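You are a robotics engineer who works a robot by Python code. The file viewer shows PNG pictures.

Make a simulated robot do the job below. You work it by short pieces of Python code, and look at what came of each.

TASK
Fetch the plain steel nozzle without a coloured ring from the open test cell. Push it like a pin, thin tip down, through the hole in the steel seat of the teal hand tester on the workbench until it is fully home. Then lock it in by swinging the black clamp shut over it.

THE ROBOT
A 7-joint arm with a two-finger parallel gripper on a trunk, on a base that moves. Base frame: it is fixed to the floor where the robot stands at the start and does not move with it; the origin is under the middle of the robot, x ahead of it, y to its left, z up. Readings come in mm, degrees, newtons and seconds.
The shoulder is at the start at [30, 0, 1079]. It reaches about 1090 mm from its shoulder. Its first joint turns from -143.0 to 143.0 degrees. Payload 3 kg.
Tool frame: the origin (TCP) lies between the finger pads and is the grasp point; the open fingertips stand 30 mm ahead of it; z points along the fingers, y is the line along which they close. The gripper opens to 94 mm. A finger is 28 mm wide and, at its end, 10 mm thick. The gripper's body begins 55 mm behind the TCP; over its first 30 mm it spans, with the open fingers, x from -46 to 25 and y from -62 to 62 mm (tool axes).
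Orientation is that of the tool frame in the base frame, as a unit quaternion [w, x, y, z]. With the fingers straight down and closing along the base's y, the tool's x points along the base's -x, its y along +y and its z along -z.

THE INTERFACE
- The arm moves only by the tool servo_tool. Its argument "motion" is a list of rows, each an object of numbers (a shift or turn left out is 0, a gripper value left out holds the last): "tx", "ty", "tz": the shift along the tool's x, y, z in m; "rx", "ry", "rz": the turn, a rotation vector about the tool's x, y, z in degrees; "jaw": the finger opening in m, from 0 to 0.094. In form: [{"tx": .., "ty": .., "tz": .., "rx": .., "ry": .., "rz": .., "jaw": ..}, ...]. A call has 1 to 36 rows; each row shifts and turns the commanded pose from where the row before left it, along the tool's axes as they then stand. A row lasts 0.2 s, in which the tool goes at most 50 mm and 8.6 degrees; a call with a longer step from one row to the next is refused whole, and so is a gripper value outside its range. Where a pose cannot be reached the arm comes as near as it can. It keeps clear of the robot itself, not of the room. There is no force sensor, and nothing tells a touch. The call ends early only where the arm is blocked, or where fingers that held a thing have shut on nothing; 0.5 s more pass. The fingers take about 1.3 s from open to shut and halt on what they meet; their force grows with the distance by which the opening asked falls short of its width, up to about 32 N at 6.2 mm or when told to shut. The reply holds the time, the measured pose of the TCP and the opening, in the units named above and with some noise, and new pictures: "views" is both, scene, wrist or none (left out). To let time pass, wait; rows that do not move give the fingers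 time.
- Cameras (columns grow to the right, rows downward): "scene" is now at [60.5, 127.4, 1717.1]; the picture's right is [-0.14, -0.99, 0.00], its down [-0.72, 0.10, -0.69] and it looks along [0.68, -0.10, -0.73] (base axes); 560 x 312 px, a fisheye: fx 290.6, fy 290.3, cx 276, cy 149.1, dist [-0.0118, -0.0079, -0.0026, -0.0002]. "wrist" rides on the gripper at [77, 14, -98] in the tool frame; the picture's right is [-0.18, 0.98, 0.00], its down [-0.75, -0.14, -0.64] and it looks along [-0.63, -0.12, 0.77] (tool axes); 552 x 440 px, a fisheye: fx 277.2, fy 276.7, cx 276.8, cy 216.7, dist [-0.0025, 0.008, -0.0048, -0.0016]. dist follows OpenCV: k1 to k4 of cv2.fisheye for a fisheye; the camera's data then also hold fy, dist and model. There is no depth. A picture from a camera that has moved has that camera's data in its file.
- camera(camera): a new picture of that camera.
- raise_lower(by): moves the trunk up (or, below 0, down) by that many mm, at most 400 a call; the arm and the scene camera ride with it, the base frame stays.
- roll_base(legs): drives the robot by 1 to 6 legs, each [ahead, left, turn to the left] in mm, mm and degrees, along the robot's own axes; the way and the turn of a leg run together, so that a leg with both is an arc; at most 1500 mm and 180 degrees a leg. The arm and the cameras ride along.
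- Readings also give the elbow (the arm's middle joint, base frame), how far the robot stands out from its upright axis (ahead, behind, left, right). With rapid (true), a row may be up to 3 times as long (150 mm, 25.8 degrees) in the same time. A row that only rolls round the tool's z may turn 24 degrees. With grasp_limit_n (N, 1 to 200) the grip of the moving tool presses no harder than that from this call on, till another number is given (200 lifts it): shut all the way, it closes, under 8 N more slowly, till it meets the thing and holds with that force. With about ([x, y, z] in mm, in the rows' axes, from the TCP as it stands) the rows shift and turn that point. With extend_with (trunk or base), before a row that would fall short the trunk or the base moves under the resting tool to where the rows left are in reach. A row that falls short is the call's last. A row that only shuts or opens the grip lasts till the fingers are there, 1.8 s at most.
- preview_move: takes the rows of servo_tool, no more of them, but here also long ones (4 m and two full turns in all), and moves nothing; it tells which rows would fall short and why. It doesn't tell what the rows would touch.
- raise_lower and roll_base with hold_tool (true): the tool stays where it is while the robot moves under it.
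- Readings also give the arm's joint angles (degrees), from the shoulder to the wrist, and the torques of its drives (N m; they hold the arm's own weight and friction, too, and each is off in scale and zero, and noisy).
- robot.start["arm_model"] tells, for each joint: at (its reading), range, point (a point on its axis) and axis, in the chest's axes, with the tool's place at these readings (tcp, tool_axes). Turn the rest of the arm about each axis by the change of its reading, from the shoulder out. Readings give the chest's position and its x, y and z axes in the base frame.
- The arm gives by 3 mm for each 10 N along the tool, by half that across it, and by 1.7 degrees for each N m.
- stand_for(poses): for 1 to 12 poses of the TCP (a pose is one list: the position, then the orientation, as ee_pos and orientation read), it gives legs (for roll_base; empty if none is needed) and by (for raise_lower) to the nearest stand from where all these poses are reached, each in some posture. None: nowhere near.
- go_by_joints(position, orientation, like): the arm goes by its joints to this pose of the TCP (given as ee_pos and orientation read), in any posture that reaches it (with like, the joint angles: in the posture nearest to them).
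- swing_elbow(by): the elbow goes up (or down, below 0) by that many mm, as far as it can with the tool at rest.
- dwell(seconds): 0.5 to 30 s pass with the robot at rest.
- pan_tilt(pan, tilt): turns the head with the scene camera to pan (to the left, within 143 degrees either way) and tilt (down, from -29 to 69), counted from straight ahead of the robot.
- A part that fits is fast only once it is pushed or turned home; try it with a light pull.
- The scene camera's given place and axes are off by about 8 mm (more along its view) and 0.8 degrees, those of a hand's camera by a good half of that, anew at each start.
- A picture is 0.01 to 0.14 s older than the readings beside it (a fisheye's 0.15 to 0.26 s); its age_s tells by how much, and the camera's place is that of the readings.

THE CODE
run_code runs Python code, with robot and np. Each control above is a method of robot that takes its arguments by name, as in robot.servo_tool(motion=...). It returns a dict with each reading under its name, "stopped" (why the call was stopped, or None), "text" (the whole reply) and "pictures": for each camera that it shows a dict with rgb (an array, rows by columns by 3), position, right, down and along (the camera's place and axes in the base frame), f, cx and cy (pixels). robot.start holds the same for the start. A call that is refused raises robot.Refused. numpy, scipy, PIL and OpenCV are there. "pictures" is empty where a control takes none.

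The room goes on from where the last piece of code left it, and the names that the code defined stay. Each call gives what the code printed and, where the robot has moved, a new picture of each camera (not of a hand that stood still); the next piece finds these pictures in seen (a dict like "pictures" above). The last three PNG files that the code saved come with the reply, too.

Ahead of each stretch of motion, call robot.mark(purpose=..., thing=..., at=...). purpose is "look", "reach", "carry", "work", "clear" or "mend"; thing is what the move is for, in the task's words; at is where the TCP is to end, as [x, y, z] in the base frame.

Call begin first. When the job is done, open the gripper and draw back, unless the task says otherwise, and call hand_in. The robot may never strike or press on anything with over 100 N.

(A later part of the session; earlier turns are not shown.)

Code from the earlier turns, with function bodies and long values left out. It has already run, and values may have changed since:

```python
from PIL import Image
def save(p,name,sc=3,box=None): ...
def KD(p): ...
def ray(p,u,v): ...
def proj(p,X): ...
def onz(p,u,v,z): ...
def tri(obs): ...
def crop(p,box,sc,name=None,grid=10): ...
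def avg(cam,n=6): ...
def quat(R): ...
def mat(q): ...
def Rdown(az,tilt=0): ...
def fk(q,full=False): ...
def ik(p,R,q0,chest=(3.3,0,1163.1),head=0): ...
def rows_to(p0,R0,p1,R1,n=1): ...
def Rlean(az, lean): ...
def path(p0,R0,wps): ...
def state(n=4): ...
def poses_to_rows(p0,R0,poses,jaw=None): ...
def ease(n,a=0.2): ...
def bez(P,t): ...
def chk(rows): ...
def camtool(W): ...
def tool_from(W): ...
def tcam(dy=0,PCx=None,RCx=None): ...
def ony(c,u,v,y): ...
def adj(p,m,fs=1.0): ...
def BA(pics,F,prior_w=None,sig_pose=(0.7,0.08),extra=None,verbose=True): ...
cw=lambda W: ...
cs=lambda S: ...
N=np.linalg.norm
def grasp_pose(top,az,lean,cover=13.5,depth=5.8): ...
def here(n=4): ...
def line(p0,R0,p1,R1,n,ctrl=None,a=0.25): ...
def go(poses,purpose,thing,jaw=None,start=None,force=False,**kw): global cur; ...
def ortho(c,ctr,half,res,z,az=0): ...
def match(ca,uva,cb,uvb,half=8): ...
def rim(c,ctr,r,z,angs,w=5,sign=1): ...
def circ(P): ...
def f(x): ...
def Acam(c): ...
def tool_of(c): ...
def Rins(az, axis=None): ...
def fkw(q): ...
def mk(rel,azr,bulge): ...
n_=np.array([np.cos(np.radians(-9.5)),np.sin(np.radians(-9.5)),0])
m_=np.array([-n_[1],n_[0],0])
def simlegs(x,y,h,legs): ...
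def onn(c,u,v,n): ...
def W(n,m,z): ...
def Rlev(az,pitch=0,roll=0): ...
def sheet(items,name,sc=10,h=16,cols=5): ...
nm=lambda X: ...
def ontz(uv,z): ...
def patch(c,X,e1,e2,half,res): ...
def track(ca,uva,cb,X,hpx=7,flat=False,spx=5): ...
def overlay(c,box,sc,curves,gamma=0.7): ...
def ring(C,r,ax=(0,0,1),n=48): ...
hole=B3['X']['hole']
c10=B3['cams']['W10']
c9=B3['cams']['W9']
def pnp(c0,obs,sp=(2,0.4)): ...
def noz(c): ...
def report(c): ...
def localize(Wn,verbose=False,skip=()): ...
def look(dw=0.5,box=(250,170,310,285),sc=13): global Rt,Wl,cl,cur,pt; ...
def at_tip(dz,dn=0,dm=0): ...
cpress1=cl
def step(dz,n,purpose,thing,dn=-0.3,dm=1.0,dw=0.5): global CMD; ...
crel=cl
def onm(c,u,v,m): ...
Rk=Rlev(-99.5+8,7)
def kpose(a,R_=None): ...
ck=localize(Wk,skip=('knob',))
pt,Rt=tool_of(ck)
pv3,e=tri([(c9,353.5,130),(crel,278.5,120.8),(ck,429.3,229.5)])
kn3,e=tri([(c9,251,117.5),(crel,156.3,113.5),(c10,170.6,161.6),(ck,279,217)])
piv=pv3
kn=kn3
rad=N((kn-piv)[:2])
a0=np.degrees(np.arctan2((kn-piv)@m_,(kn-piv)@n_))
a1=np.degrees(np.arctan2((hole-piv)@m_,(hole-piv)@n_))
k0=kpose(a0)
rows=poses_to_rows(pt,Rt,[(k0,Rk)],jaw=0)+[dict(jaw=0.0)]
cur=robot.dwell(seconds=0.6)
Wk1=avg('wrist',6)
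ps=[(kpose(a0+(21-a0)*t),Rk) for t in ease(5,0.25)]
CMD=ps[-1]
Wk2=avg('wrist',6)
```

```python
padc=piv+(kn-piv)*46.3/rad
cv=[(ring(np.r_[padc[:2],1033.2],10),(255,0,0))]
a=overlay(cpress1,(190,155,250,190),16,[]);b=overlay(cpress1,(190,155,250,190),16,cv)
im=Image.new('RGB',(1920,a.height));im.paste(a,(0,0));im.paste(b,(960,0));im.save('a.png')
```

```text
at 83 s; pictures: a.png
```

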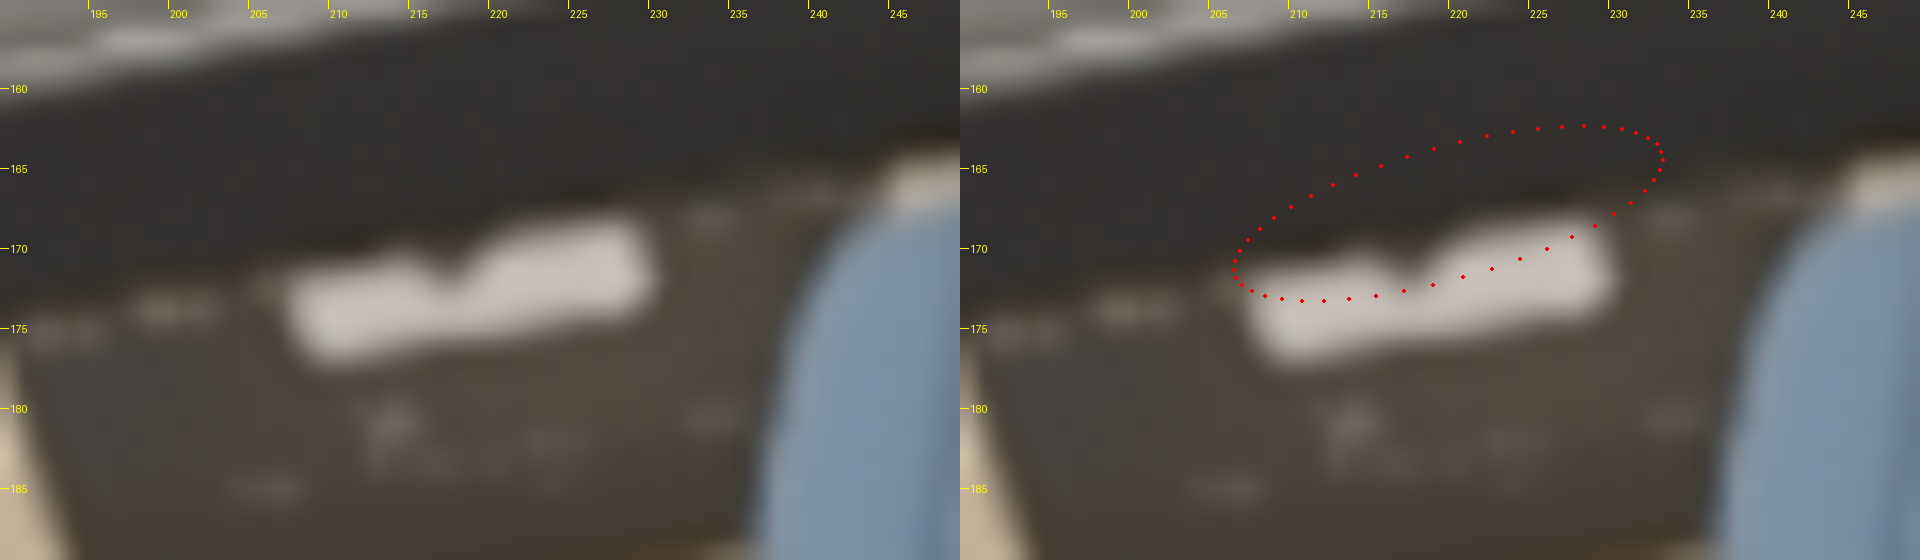

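```python
ps=[(kpose(21+(86-21)*t),Rk) for t in ease(15,0.18)]
go(ps,'work','black clamp',start=CMD);CMD=ps[-1]
def lookc(dw=0.5):
    global cur,Wl,cl,pt,Rt
    cur=robot.dwell(seconds=dw);print(cur['joint torques'],cur['opening'])
    Wl=avg('wrist',8);cl=localize(Wl,skip=('knob',));pt,Rt=tool_of(cl);print('tcp',nm(pt),'cmd',nm(CMD[0]))
    k=pt+Rt[:,2]*4;print('angle',np.degrees(np.arctan2((k-piv)@m_,(k-piv)@n_)))
    crop(Wl,(180,100,400,290),8,'a.png')
lookc()
```

```text
time_s: 86.3
ee_pos: [-1171.0, -2059.4, 1081.7]
orientation: [-0.469, -0.528, 0.539, -0.46]
opening: 15.8
joint angles: [57.4, 20.6, -27.4, 19.8, -23.3, -21.4, -148.0]
joint torques: [-3.39, -25.42, 10.37, -35.01, 3.46, -5.03, -0.12]
elbow: [-1063.2, -1723.0, 1284.6]
joints allow a turn about the tool's z of: [330.0, -20.0]
trunk travel left (down, up): [-170.0, 220.0]
robot x, y, heading: [-786.4, -1378.6, -104.3]
stands out: [786.0, 289.0, 255.0, 318.0]
chest position: [-788.4, -1380.5, 1161.4]
chest axes: [[-0.2485, -0.9686, 0.0001], [0.9686, -0.2485, 0.0011], [-0.0011, 0.0004, 1.0]]
head pan, tilt: [-18.0, 42.0]
[-3.66, -25.19, 9.84, -35.74, 3.33, -5.82, -0.14] 15.7
pnp 11 [ 0.57 -0.55 -0.47 -0.04 -0.02  0.02] 0.09
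tcp [ -816.7 -2223.9  1081.2] cmd [ -814.1 -2232.6  1081.7]
angle 87.79357210133811
at 87 s; pictures: scene, wrist, a.png
```

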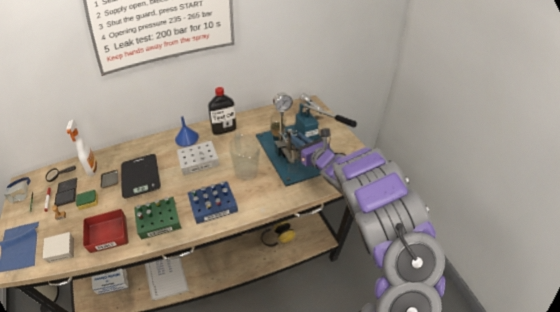

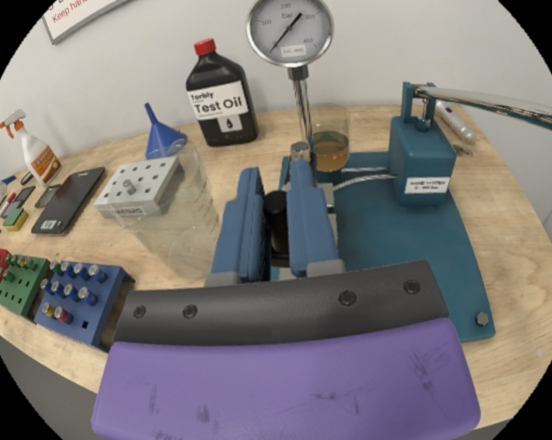

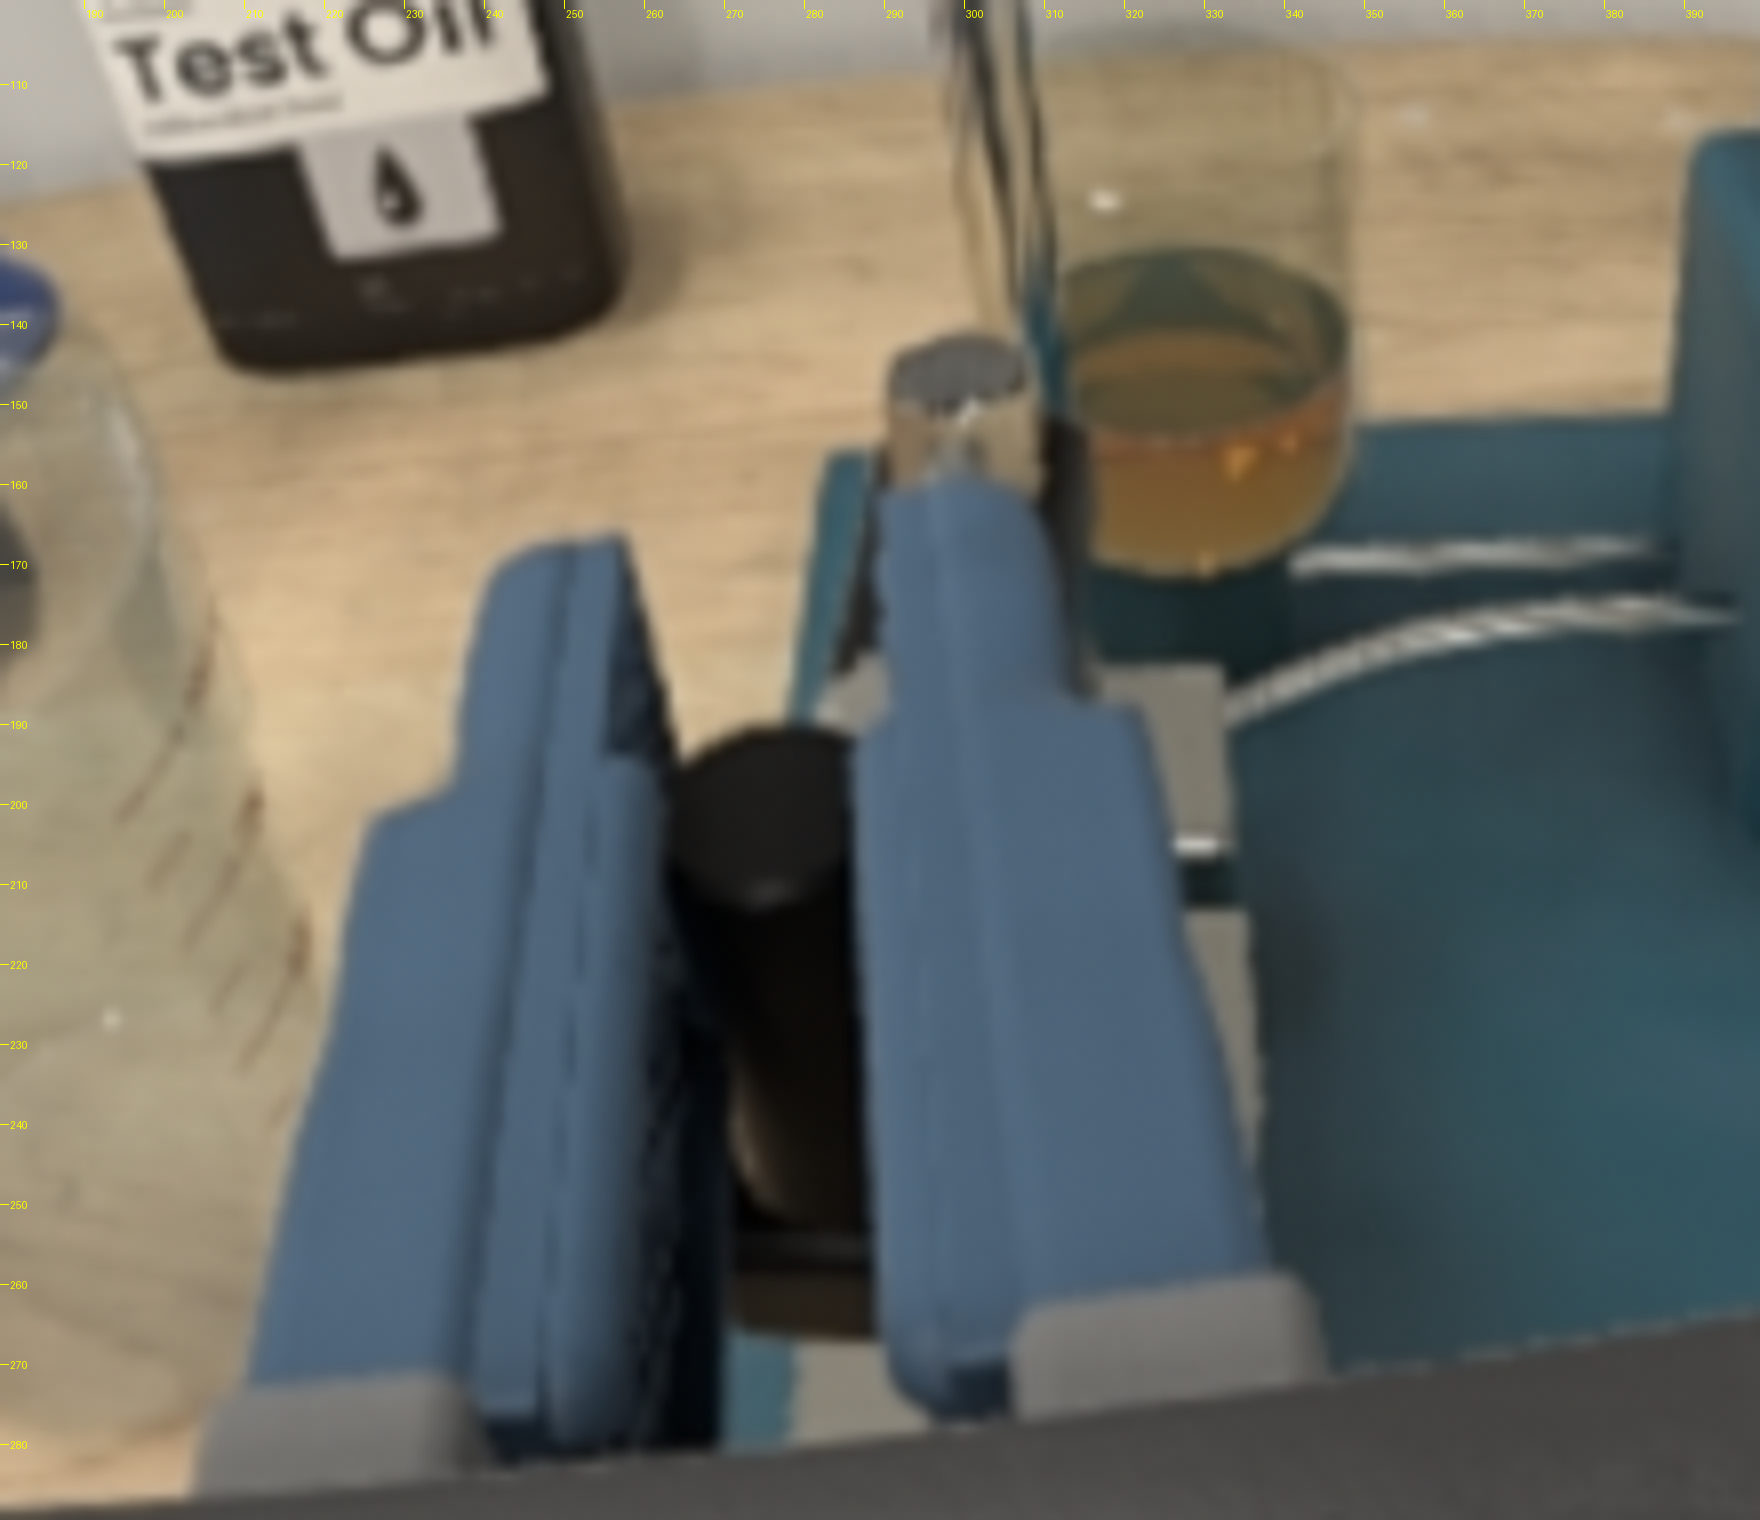

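```python
tg=W(-824,-2222.8,1081.5)
ps=[(W(-816,-2226.5,1081.5),Rk),(W(-819,-2223.2,1081.5),Rk),(W(-822,-2222.8,1081.5),Rk),(tg,Rk)]
go(ps,'work','black clamp',start=CMD);CMD=ps[-1]
lookc()
k=onz(cl,277,201.5,1083);print('knob',nm(k),np.degrees(np.arctan2((k-piv)@m_,(k-piv)@n_)))
```

```text
time_s: 87.7
ee_pos: [-1176.2, -2057.2, 1080.3]
orientation: [-0.472, -0.525, 0.536, -0.463]
opening: 15.7
joint angles: [57.9, 20.6, -27.1, 19.9, -23.6, -21.8, -148.2]
joint torques: [3.89, -21.46, 12.39, -9.79, 2.55, -1.07, -0.17]
elbow: [-1066.7, -1719.5, 1287.8]
joints allow a turn about the tool's z of: [330.0, -20.0]
trunk travel left (down, up): [-170.0, 220.0]
robot x, y, heading: [-786.3, -1378.9, -104.3]
stands out: [786.0, 288.0, 255.0, 324.0]
chest position: [-789.3, -1384.3, 1160.9]
chest axes: [[-0.2481, -0.9687, -0.0026], [0.9687, -0.2481, 0.0007], [-0.0013, -0.0023, 1.0]]
head pan, tilt: [-18.0, 42.0]
[3.65, -20.98, 12.09, -10.3, 2.41, -1.71, -0.11] 15.7
pnp 11 [ 0.82 -0.91 -0.28  0.04 -0.05 -0.03] 0.09
tcp [ -822.1 -2223.4  1081.1] cmd [ -824.  -2222.8  1081.5]
angle 91.30172899731858
knob [ -821.  -2232.1  1083. ] 91.02138806861807
at 88 s; pictures: scene, wrist, a.png
```

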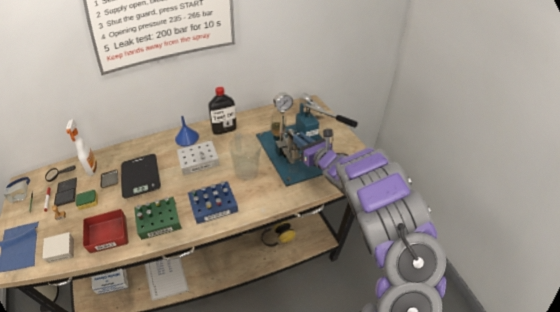

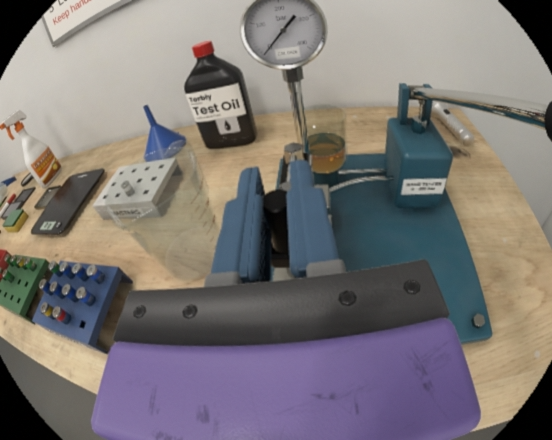

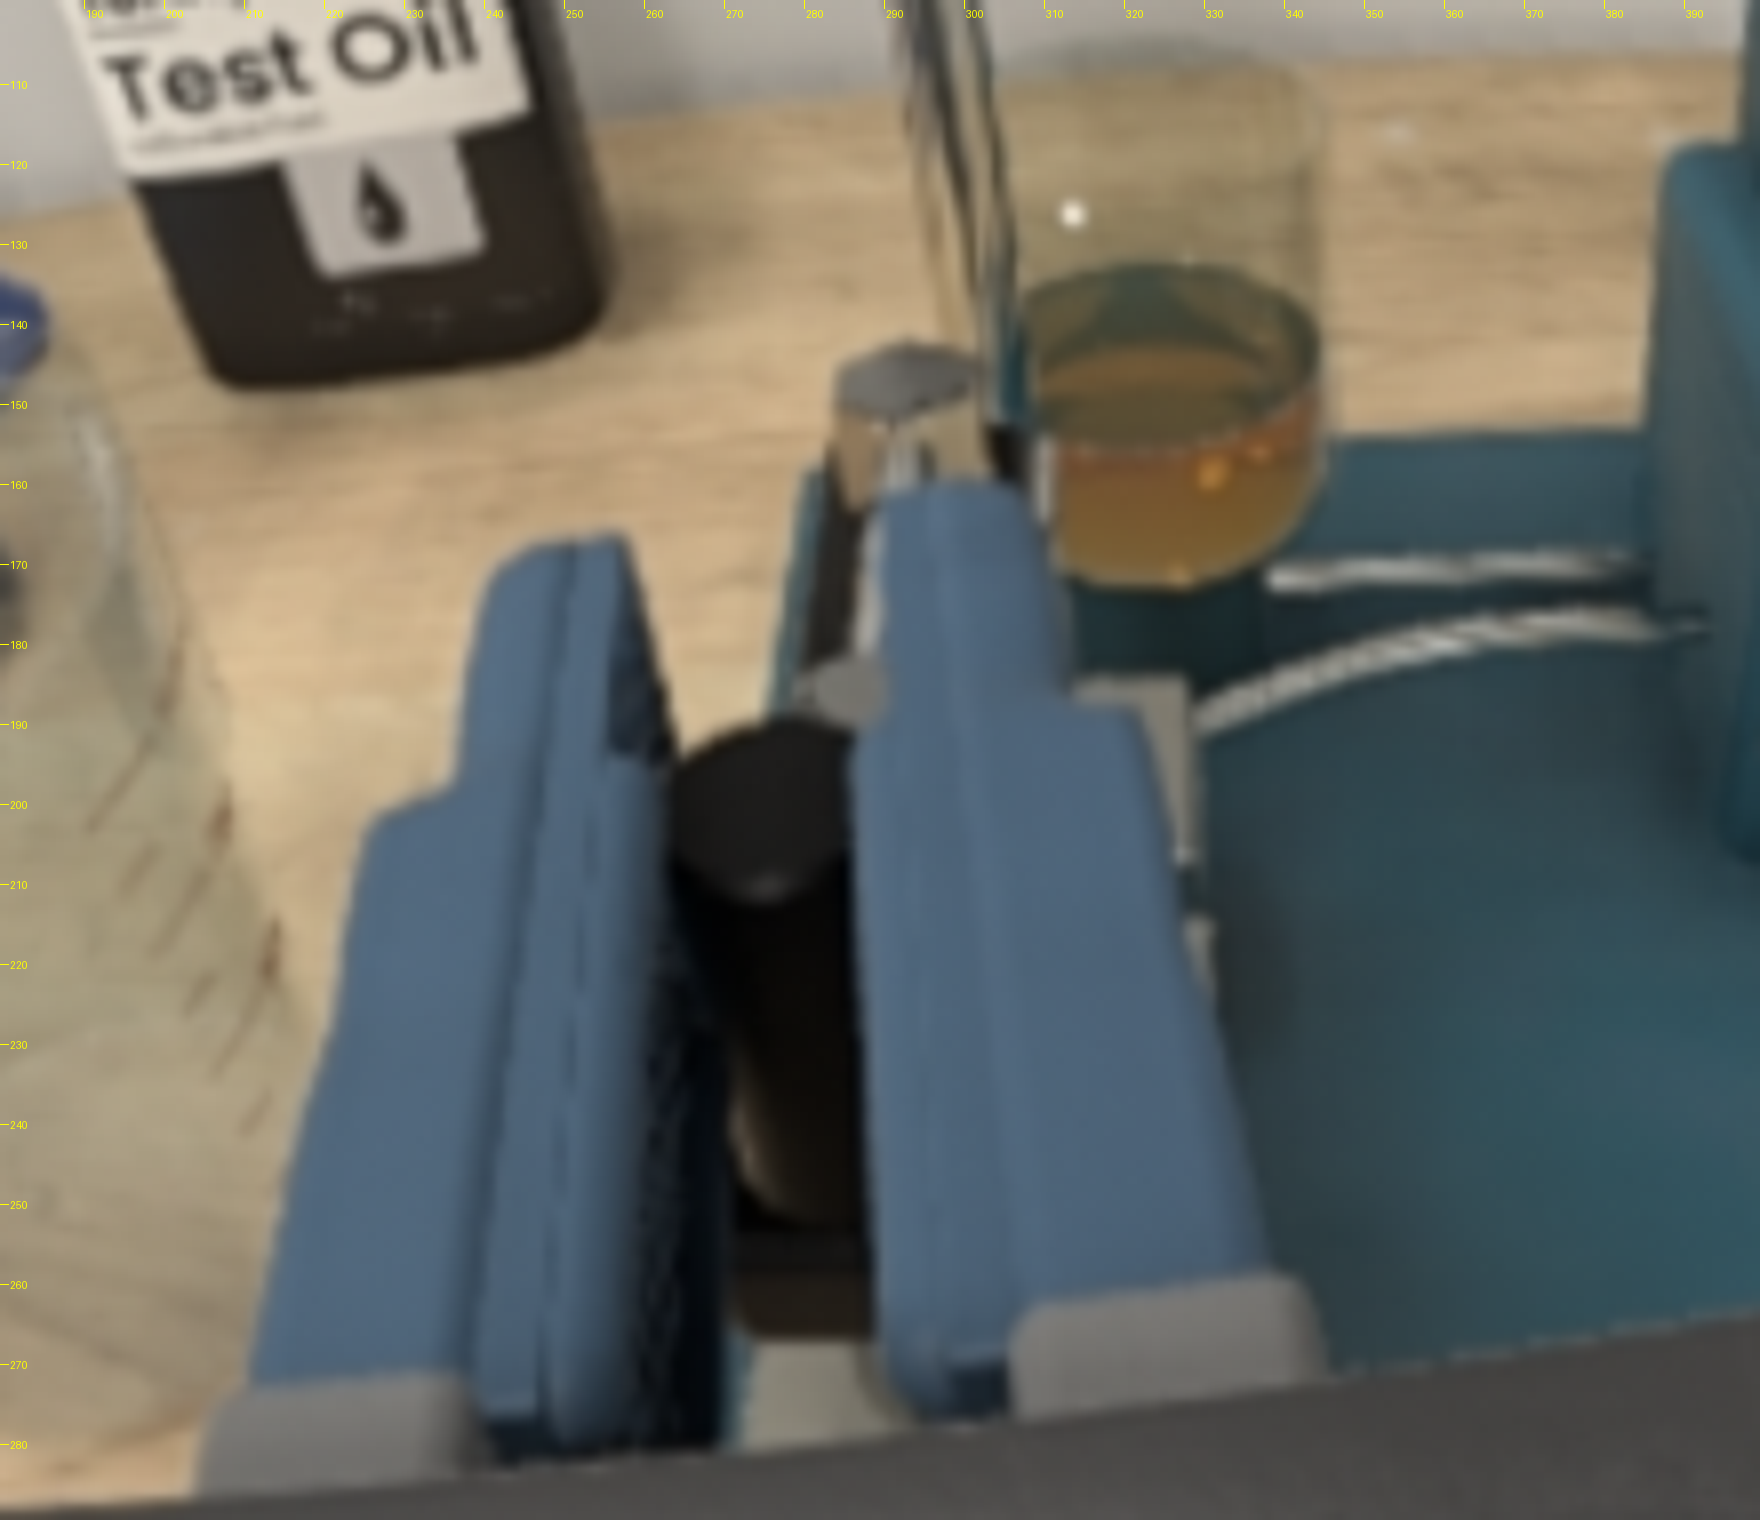

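```python
ps=[(W(-825.2,-2222.3,1081.5),Rk),(W(-826.2,-2222.0,1081.5),Rk)]
go(ps,'work','black clamp',start=CMD);CMD=ps[-1]
lookc()
```

```text
time_s: 88.8
ee_pos: [-1176.3, -2057.2, 1080.3]
orientation: [-0.472, -0.526, 0.535, -0.463]
opening: 15.7
joint angles: [58.1, 20.7, -27.1, 19.8, -24.1, -21.7, -148.2]
joint torques: [6.4, -19.84, 14.89, -1.18, 2.93, 2.34, -0.24]
elbow: [-1070.1, -1714.1, 1285.9]
joints allow a turn about the tool's z of: [330.0, -20.0]
trunk travel left (down, up): [-170.0, 220.0]
robot x, y, heading: [-786.3, -1378.8, -104.3]
stands out: [786.0, 289.0, 255.0, 325.0]
chest position: [-786.7, -1384.2, 1161.4]
chest axes: [[-0.2482, -0.9687, -0.0025], [0.9687, -0.2482, -0.0005], [-0.0001, -0.0025, 1.0]]
head pan, tilt: [-18.0, 42.0]
[6.47, -19.25, 14.21, -3.5, 2.72, 1.57, -0.22] 15.7
pnp 11 [ 0.78 -0.89 -0.45  0.01 -0.05 -0.02] 0.11
tcp [ -822.1 -2223.3  1081.2] cmd [ -826.2 -2222.   1081.5]
angle 91.30631888772021
at 89 s; pictures: scene, wrist, a.png
```

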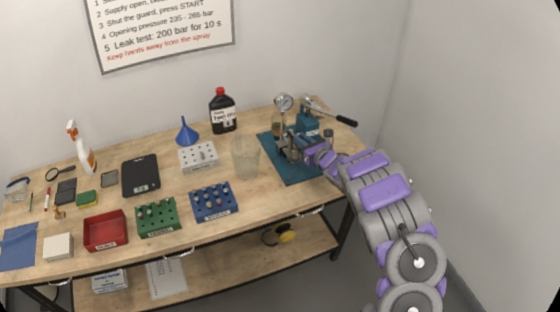

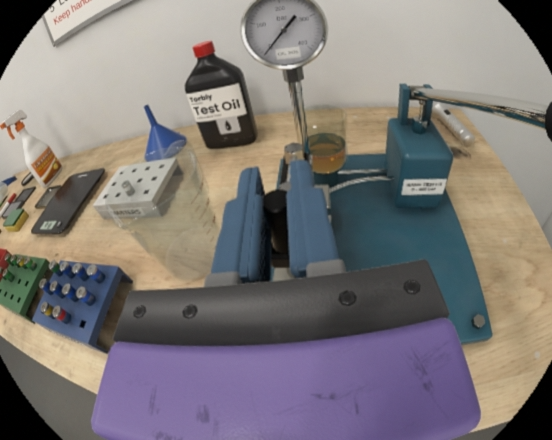

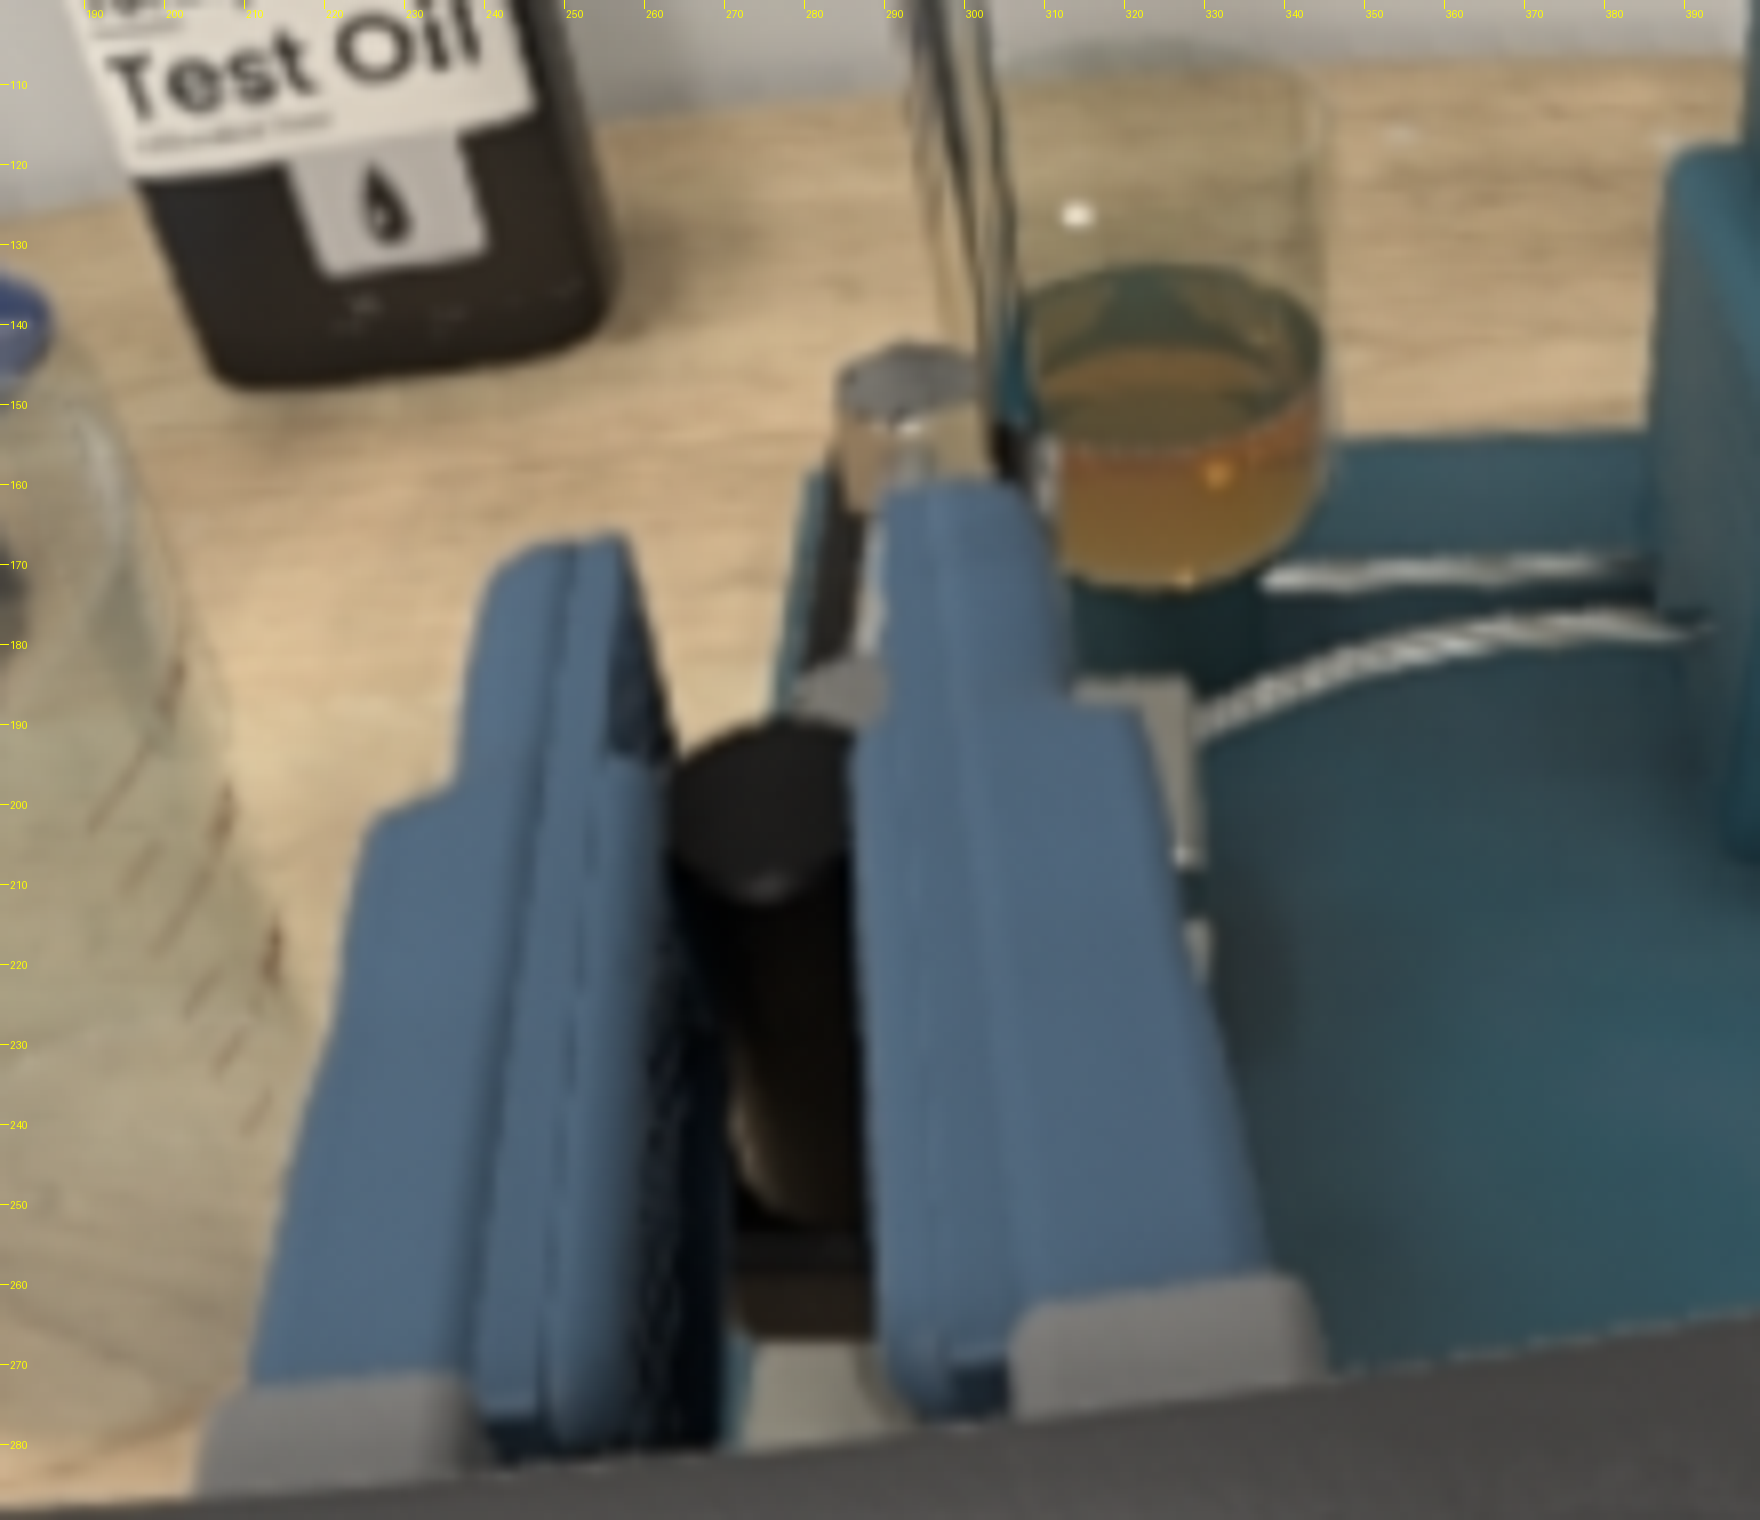

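```python
tg=W(-823,-2222.5,1081.5)
rows=poses_to_rows(CMD[0],CMD[1],[(tg,Rk)])+[dict(jaw=0.044)]
robot.mark(purpose='clear',thing='black clamp',at=[round(float(x),1) for x in tg])
cur=robot.servo_tool(motion=rows,grasp_limit_n=200);print(cur['opening']);CMD=(tg,Rk)
if cur['opening']>34:
    ps=line(tg,Rk,W(-730,-2125,1070),Rlev(-99.5+8,-3),10,ctrl=[tg+W(-6,55,3),W(-800,-2135,1078)])
    go(ps,'clear','black clamp',start=CMD);CMD=ps[-1]
    cur=robot.dwell(seconds=1.0)
    Wf=avg('wrist',8);Sf=avg('scene',8);cf=localize(Wf,skip=('knob',))
    kk=piv+W(-1.5,rad,0);kk[2]=1083
    u,v=proj(cf,hole+[0,0,30]);box=(int(u)-55,int(v)-60,int(u)+55,int(v)+70)
    overlay(cf,box,10,[(ring(kk,8),(255,0,0))]).save('a.png');crop(Sf,(245,80,365,190),12,'b.png')
```

```text
44.2
time_s: 93.3
ee_pos: [-1070.6, -1973.3, 1070.1]
orientation: [0.519, 0.482, -0.494, 0.504]
opening: 44.2
joint angles: [36.4, 18.8, -25.2, 32.1, -2.6, -36.5, -155.8]
joint torques: [1.06, -12.91, 3.28, -0.67, 1.0, -0.85, -0.14]
elbow: [-967.6, -1736.4, 1267.6]
joints allow a turn about the tool's z of: [360.0, -20.0]
trunk travel left (down, up): [-170.0, 220.0]
robot x, y, heading: [-786.3, -1378.8, -104.3]
stands out: [681.0, 289.0, 255.0, 269.0]
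chest position: [-787.8, -1384.3, 1161.2]
chest axes: [[-0.2483, -0.9687, -0.0024], [0.9687, -0.2483, 0.0005], [-0.0011, -0.0022, 1.0]]
head pan, tilt: [-18.0, 42.0]
pnp 12 [ 0.98  0.51 -0.02  0.1   0.01  0.03] 0.17
at 94 s; pictures: scene, wrist, a.png, b.png
```

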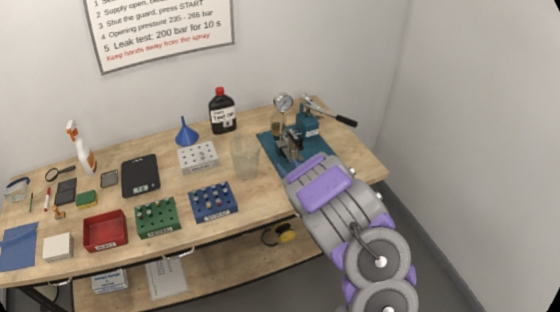

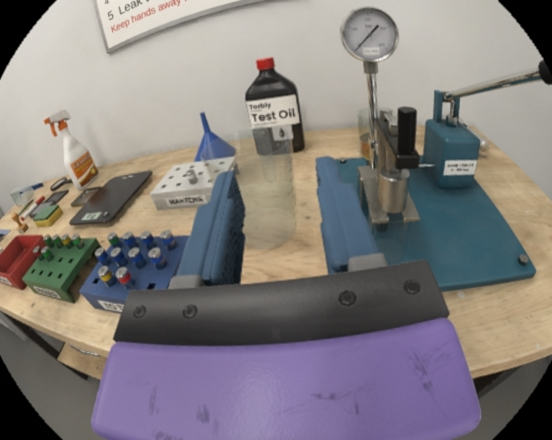

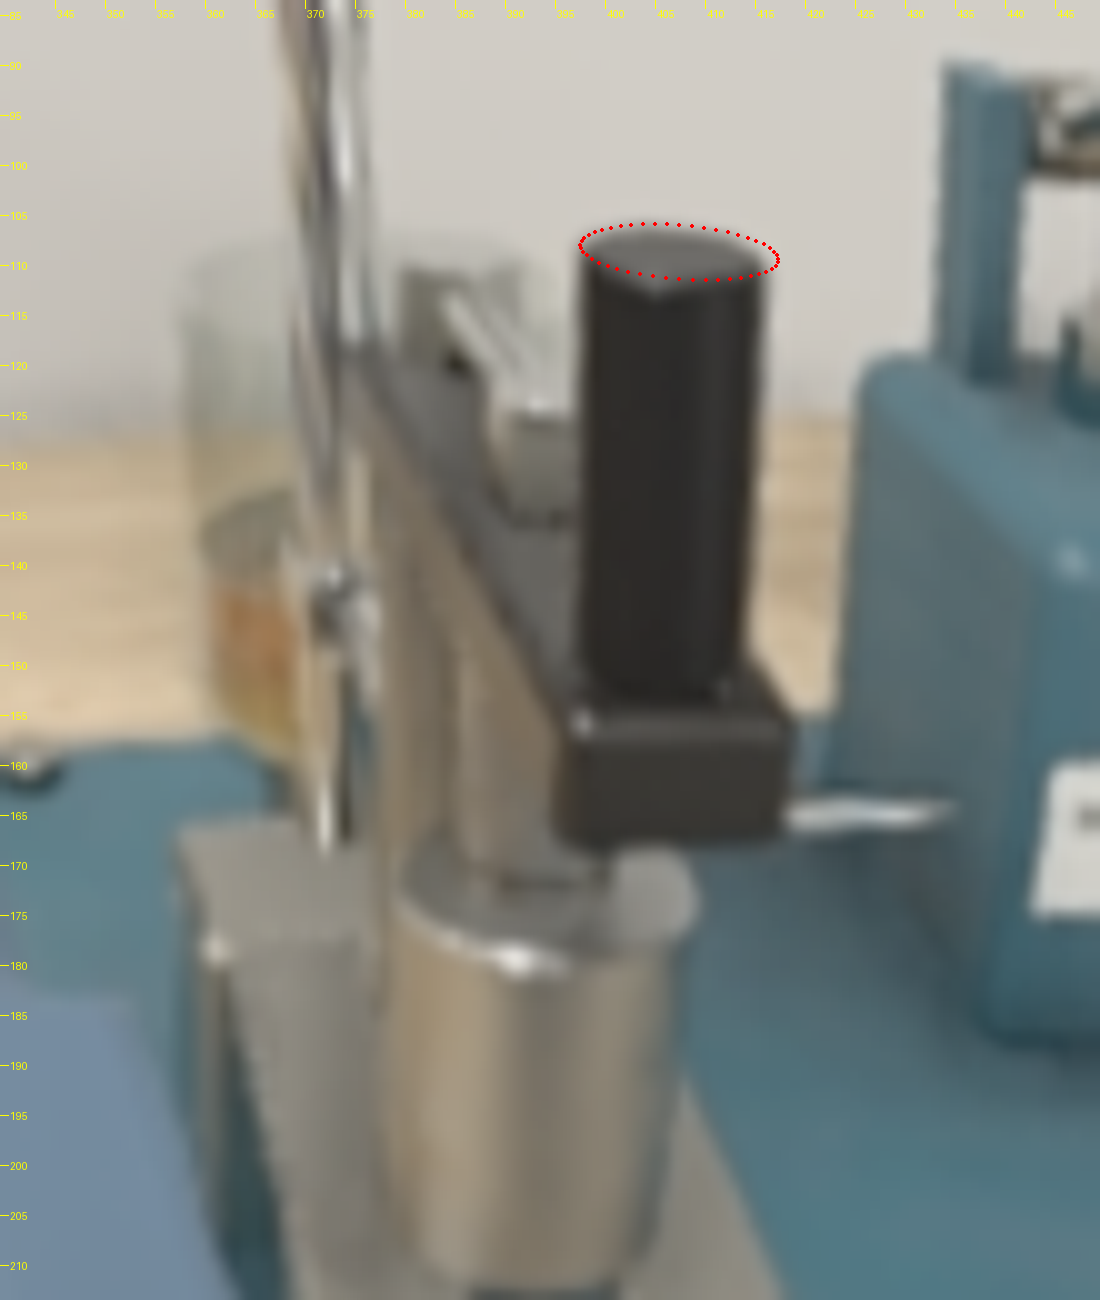

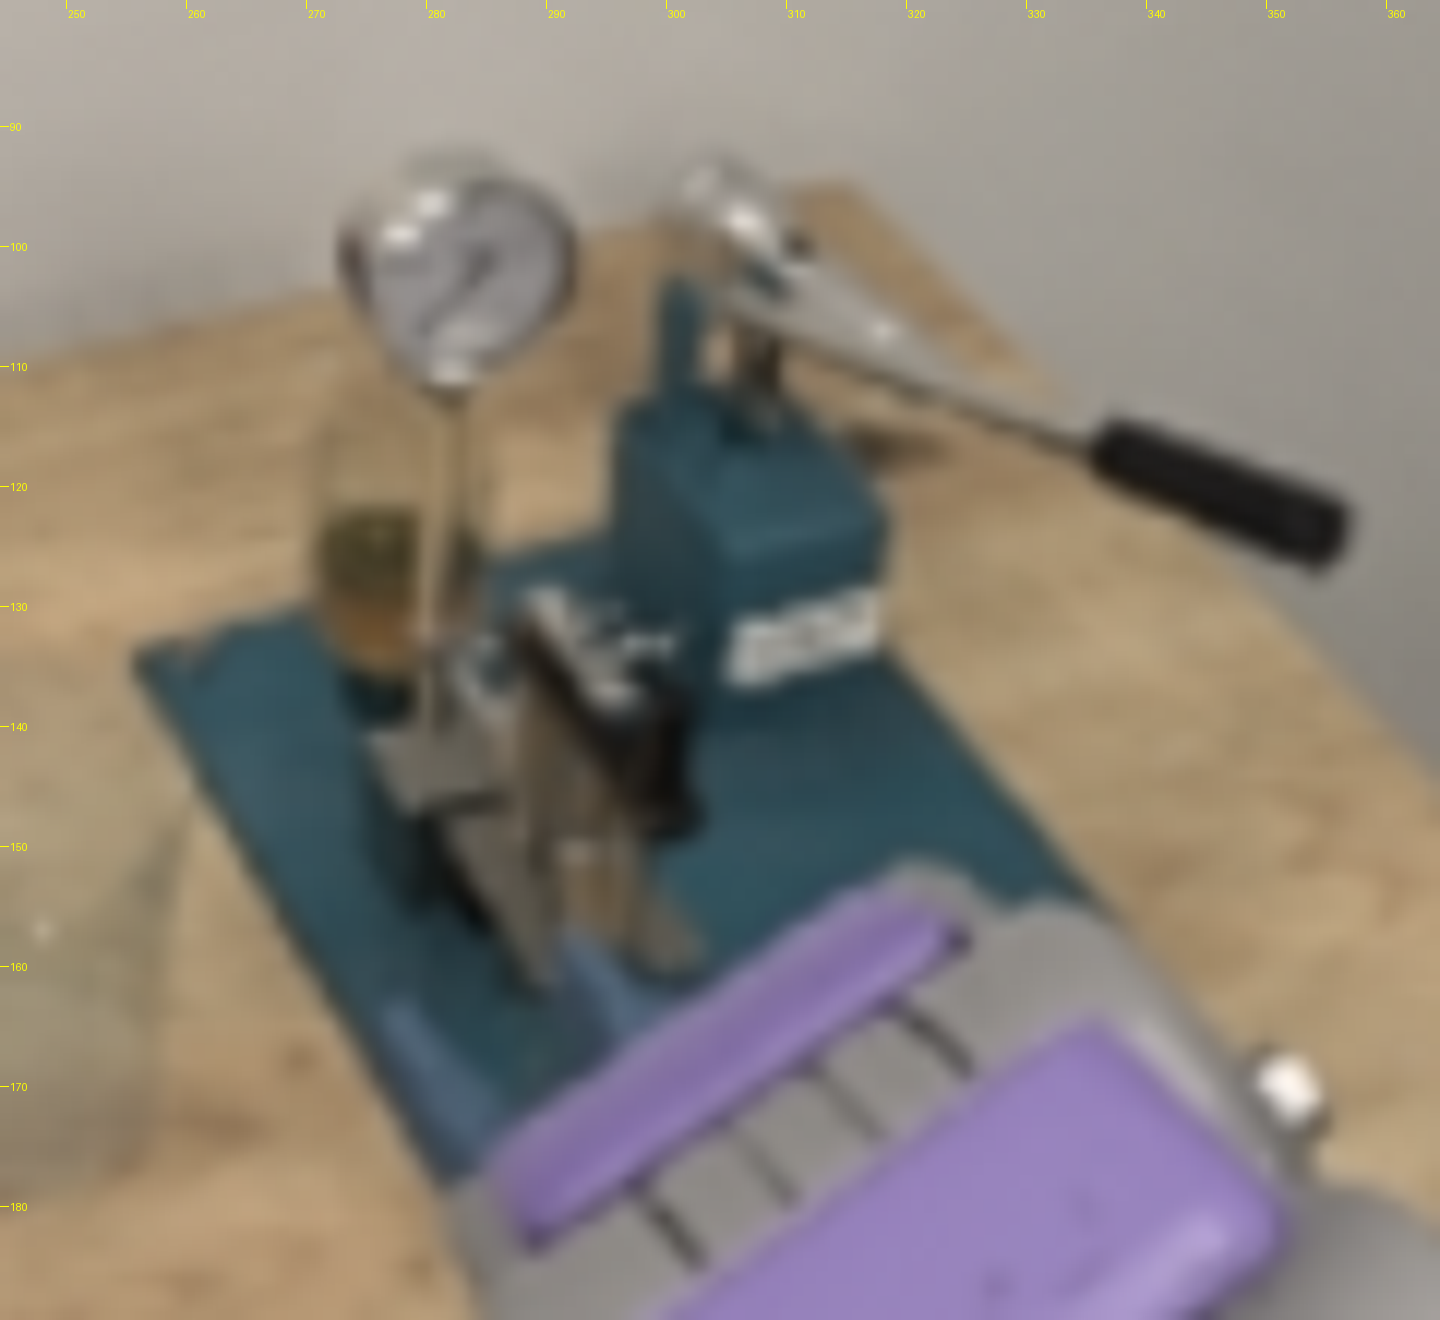

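Request:
hand_in()

```text
Handed in.
```

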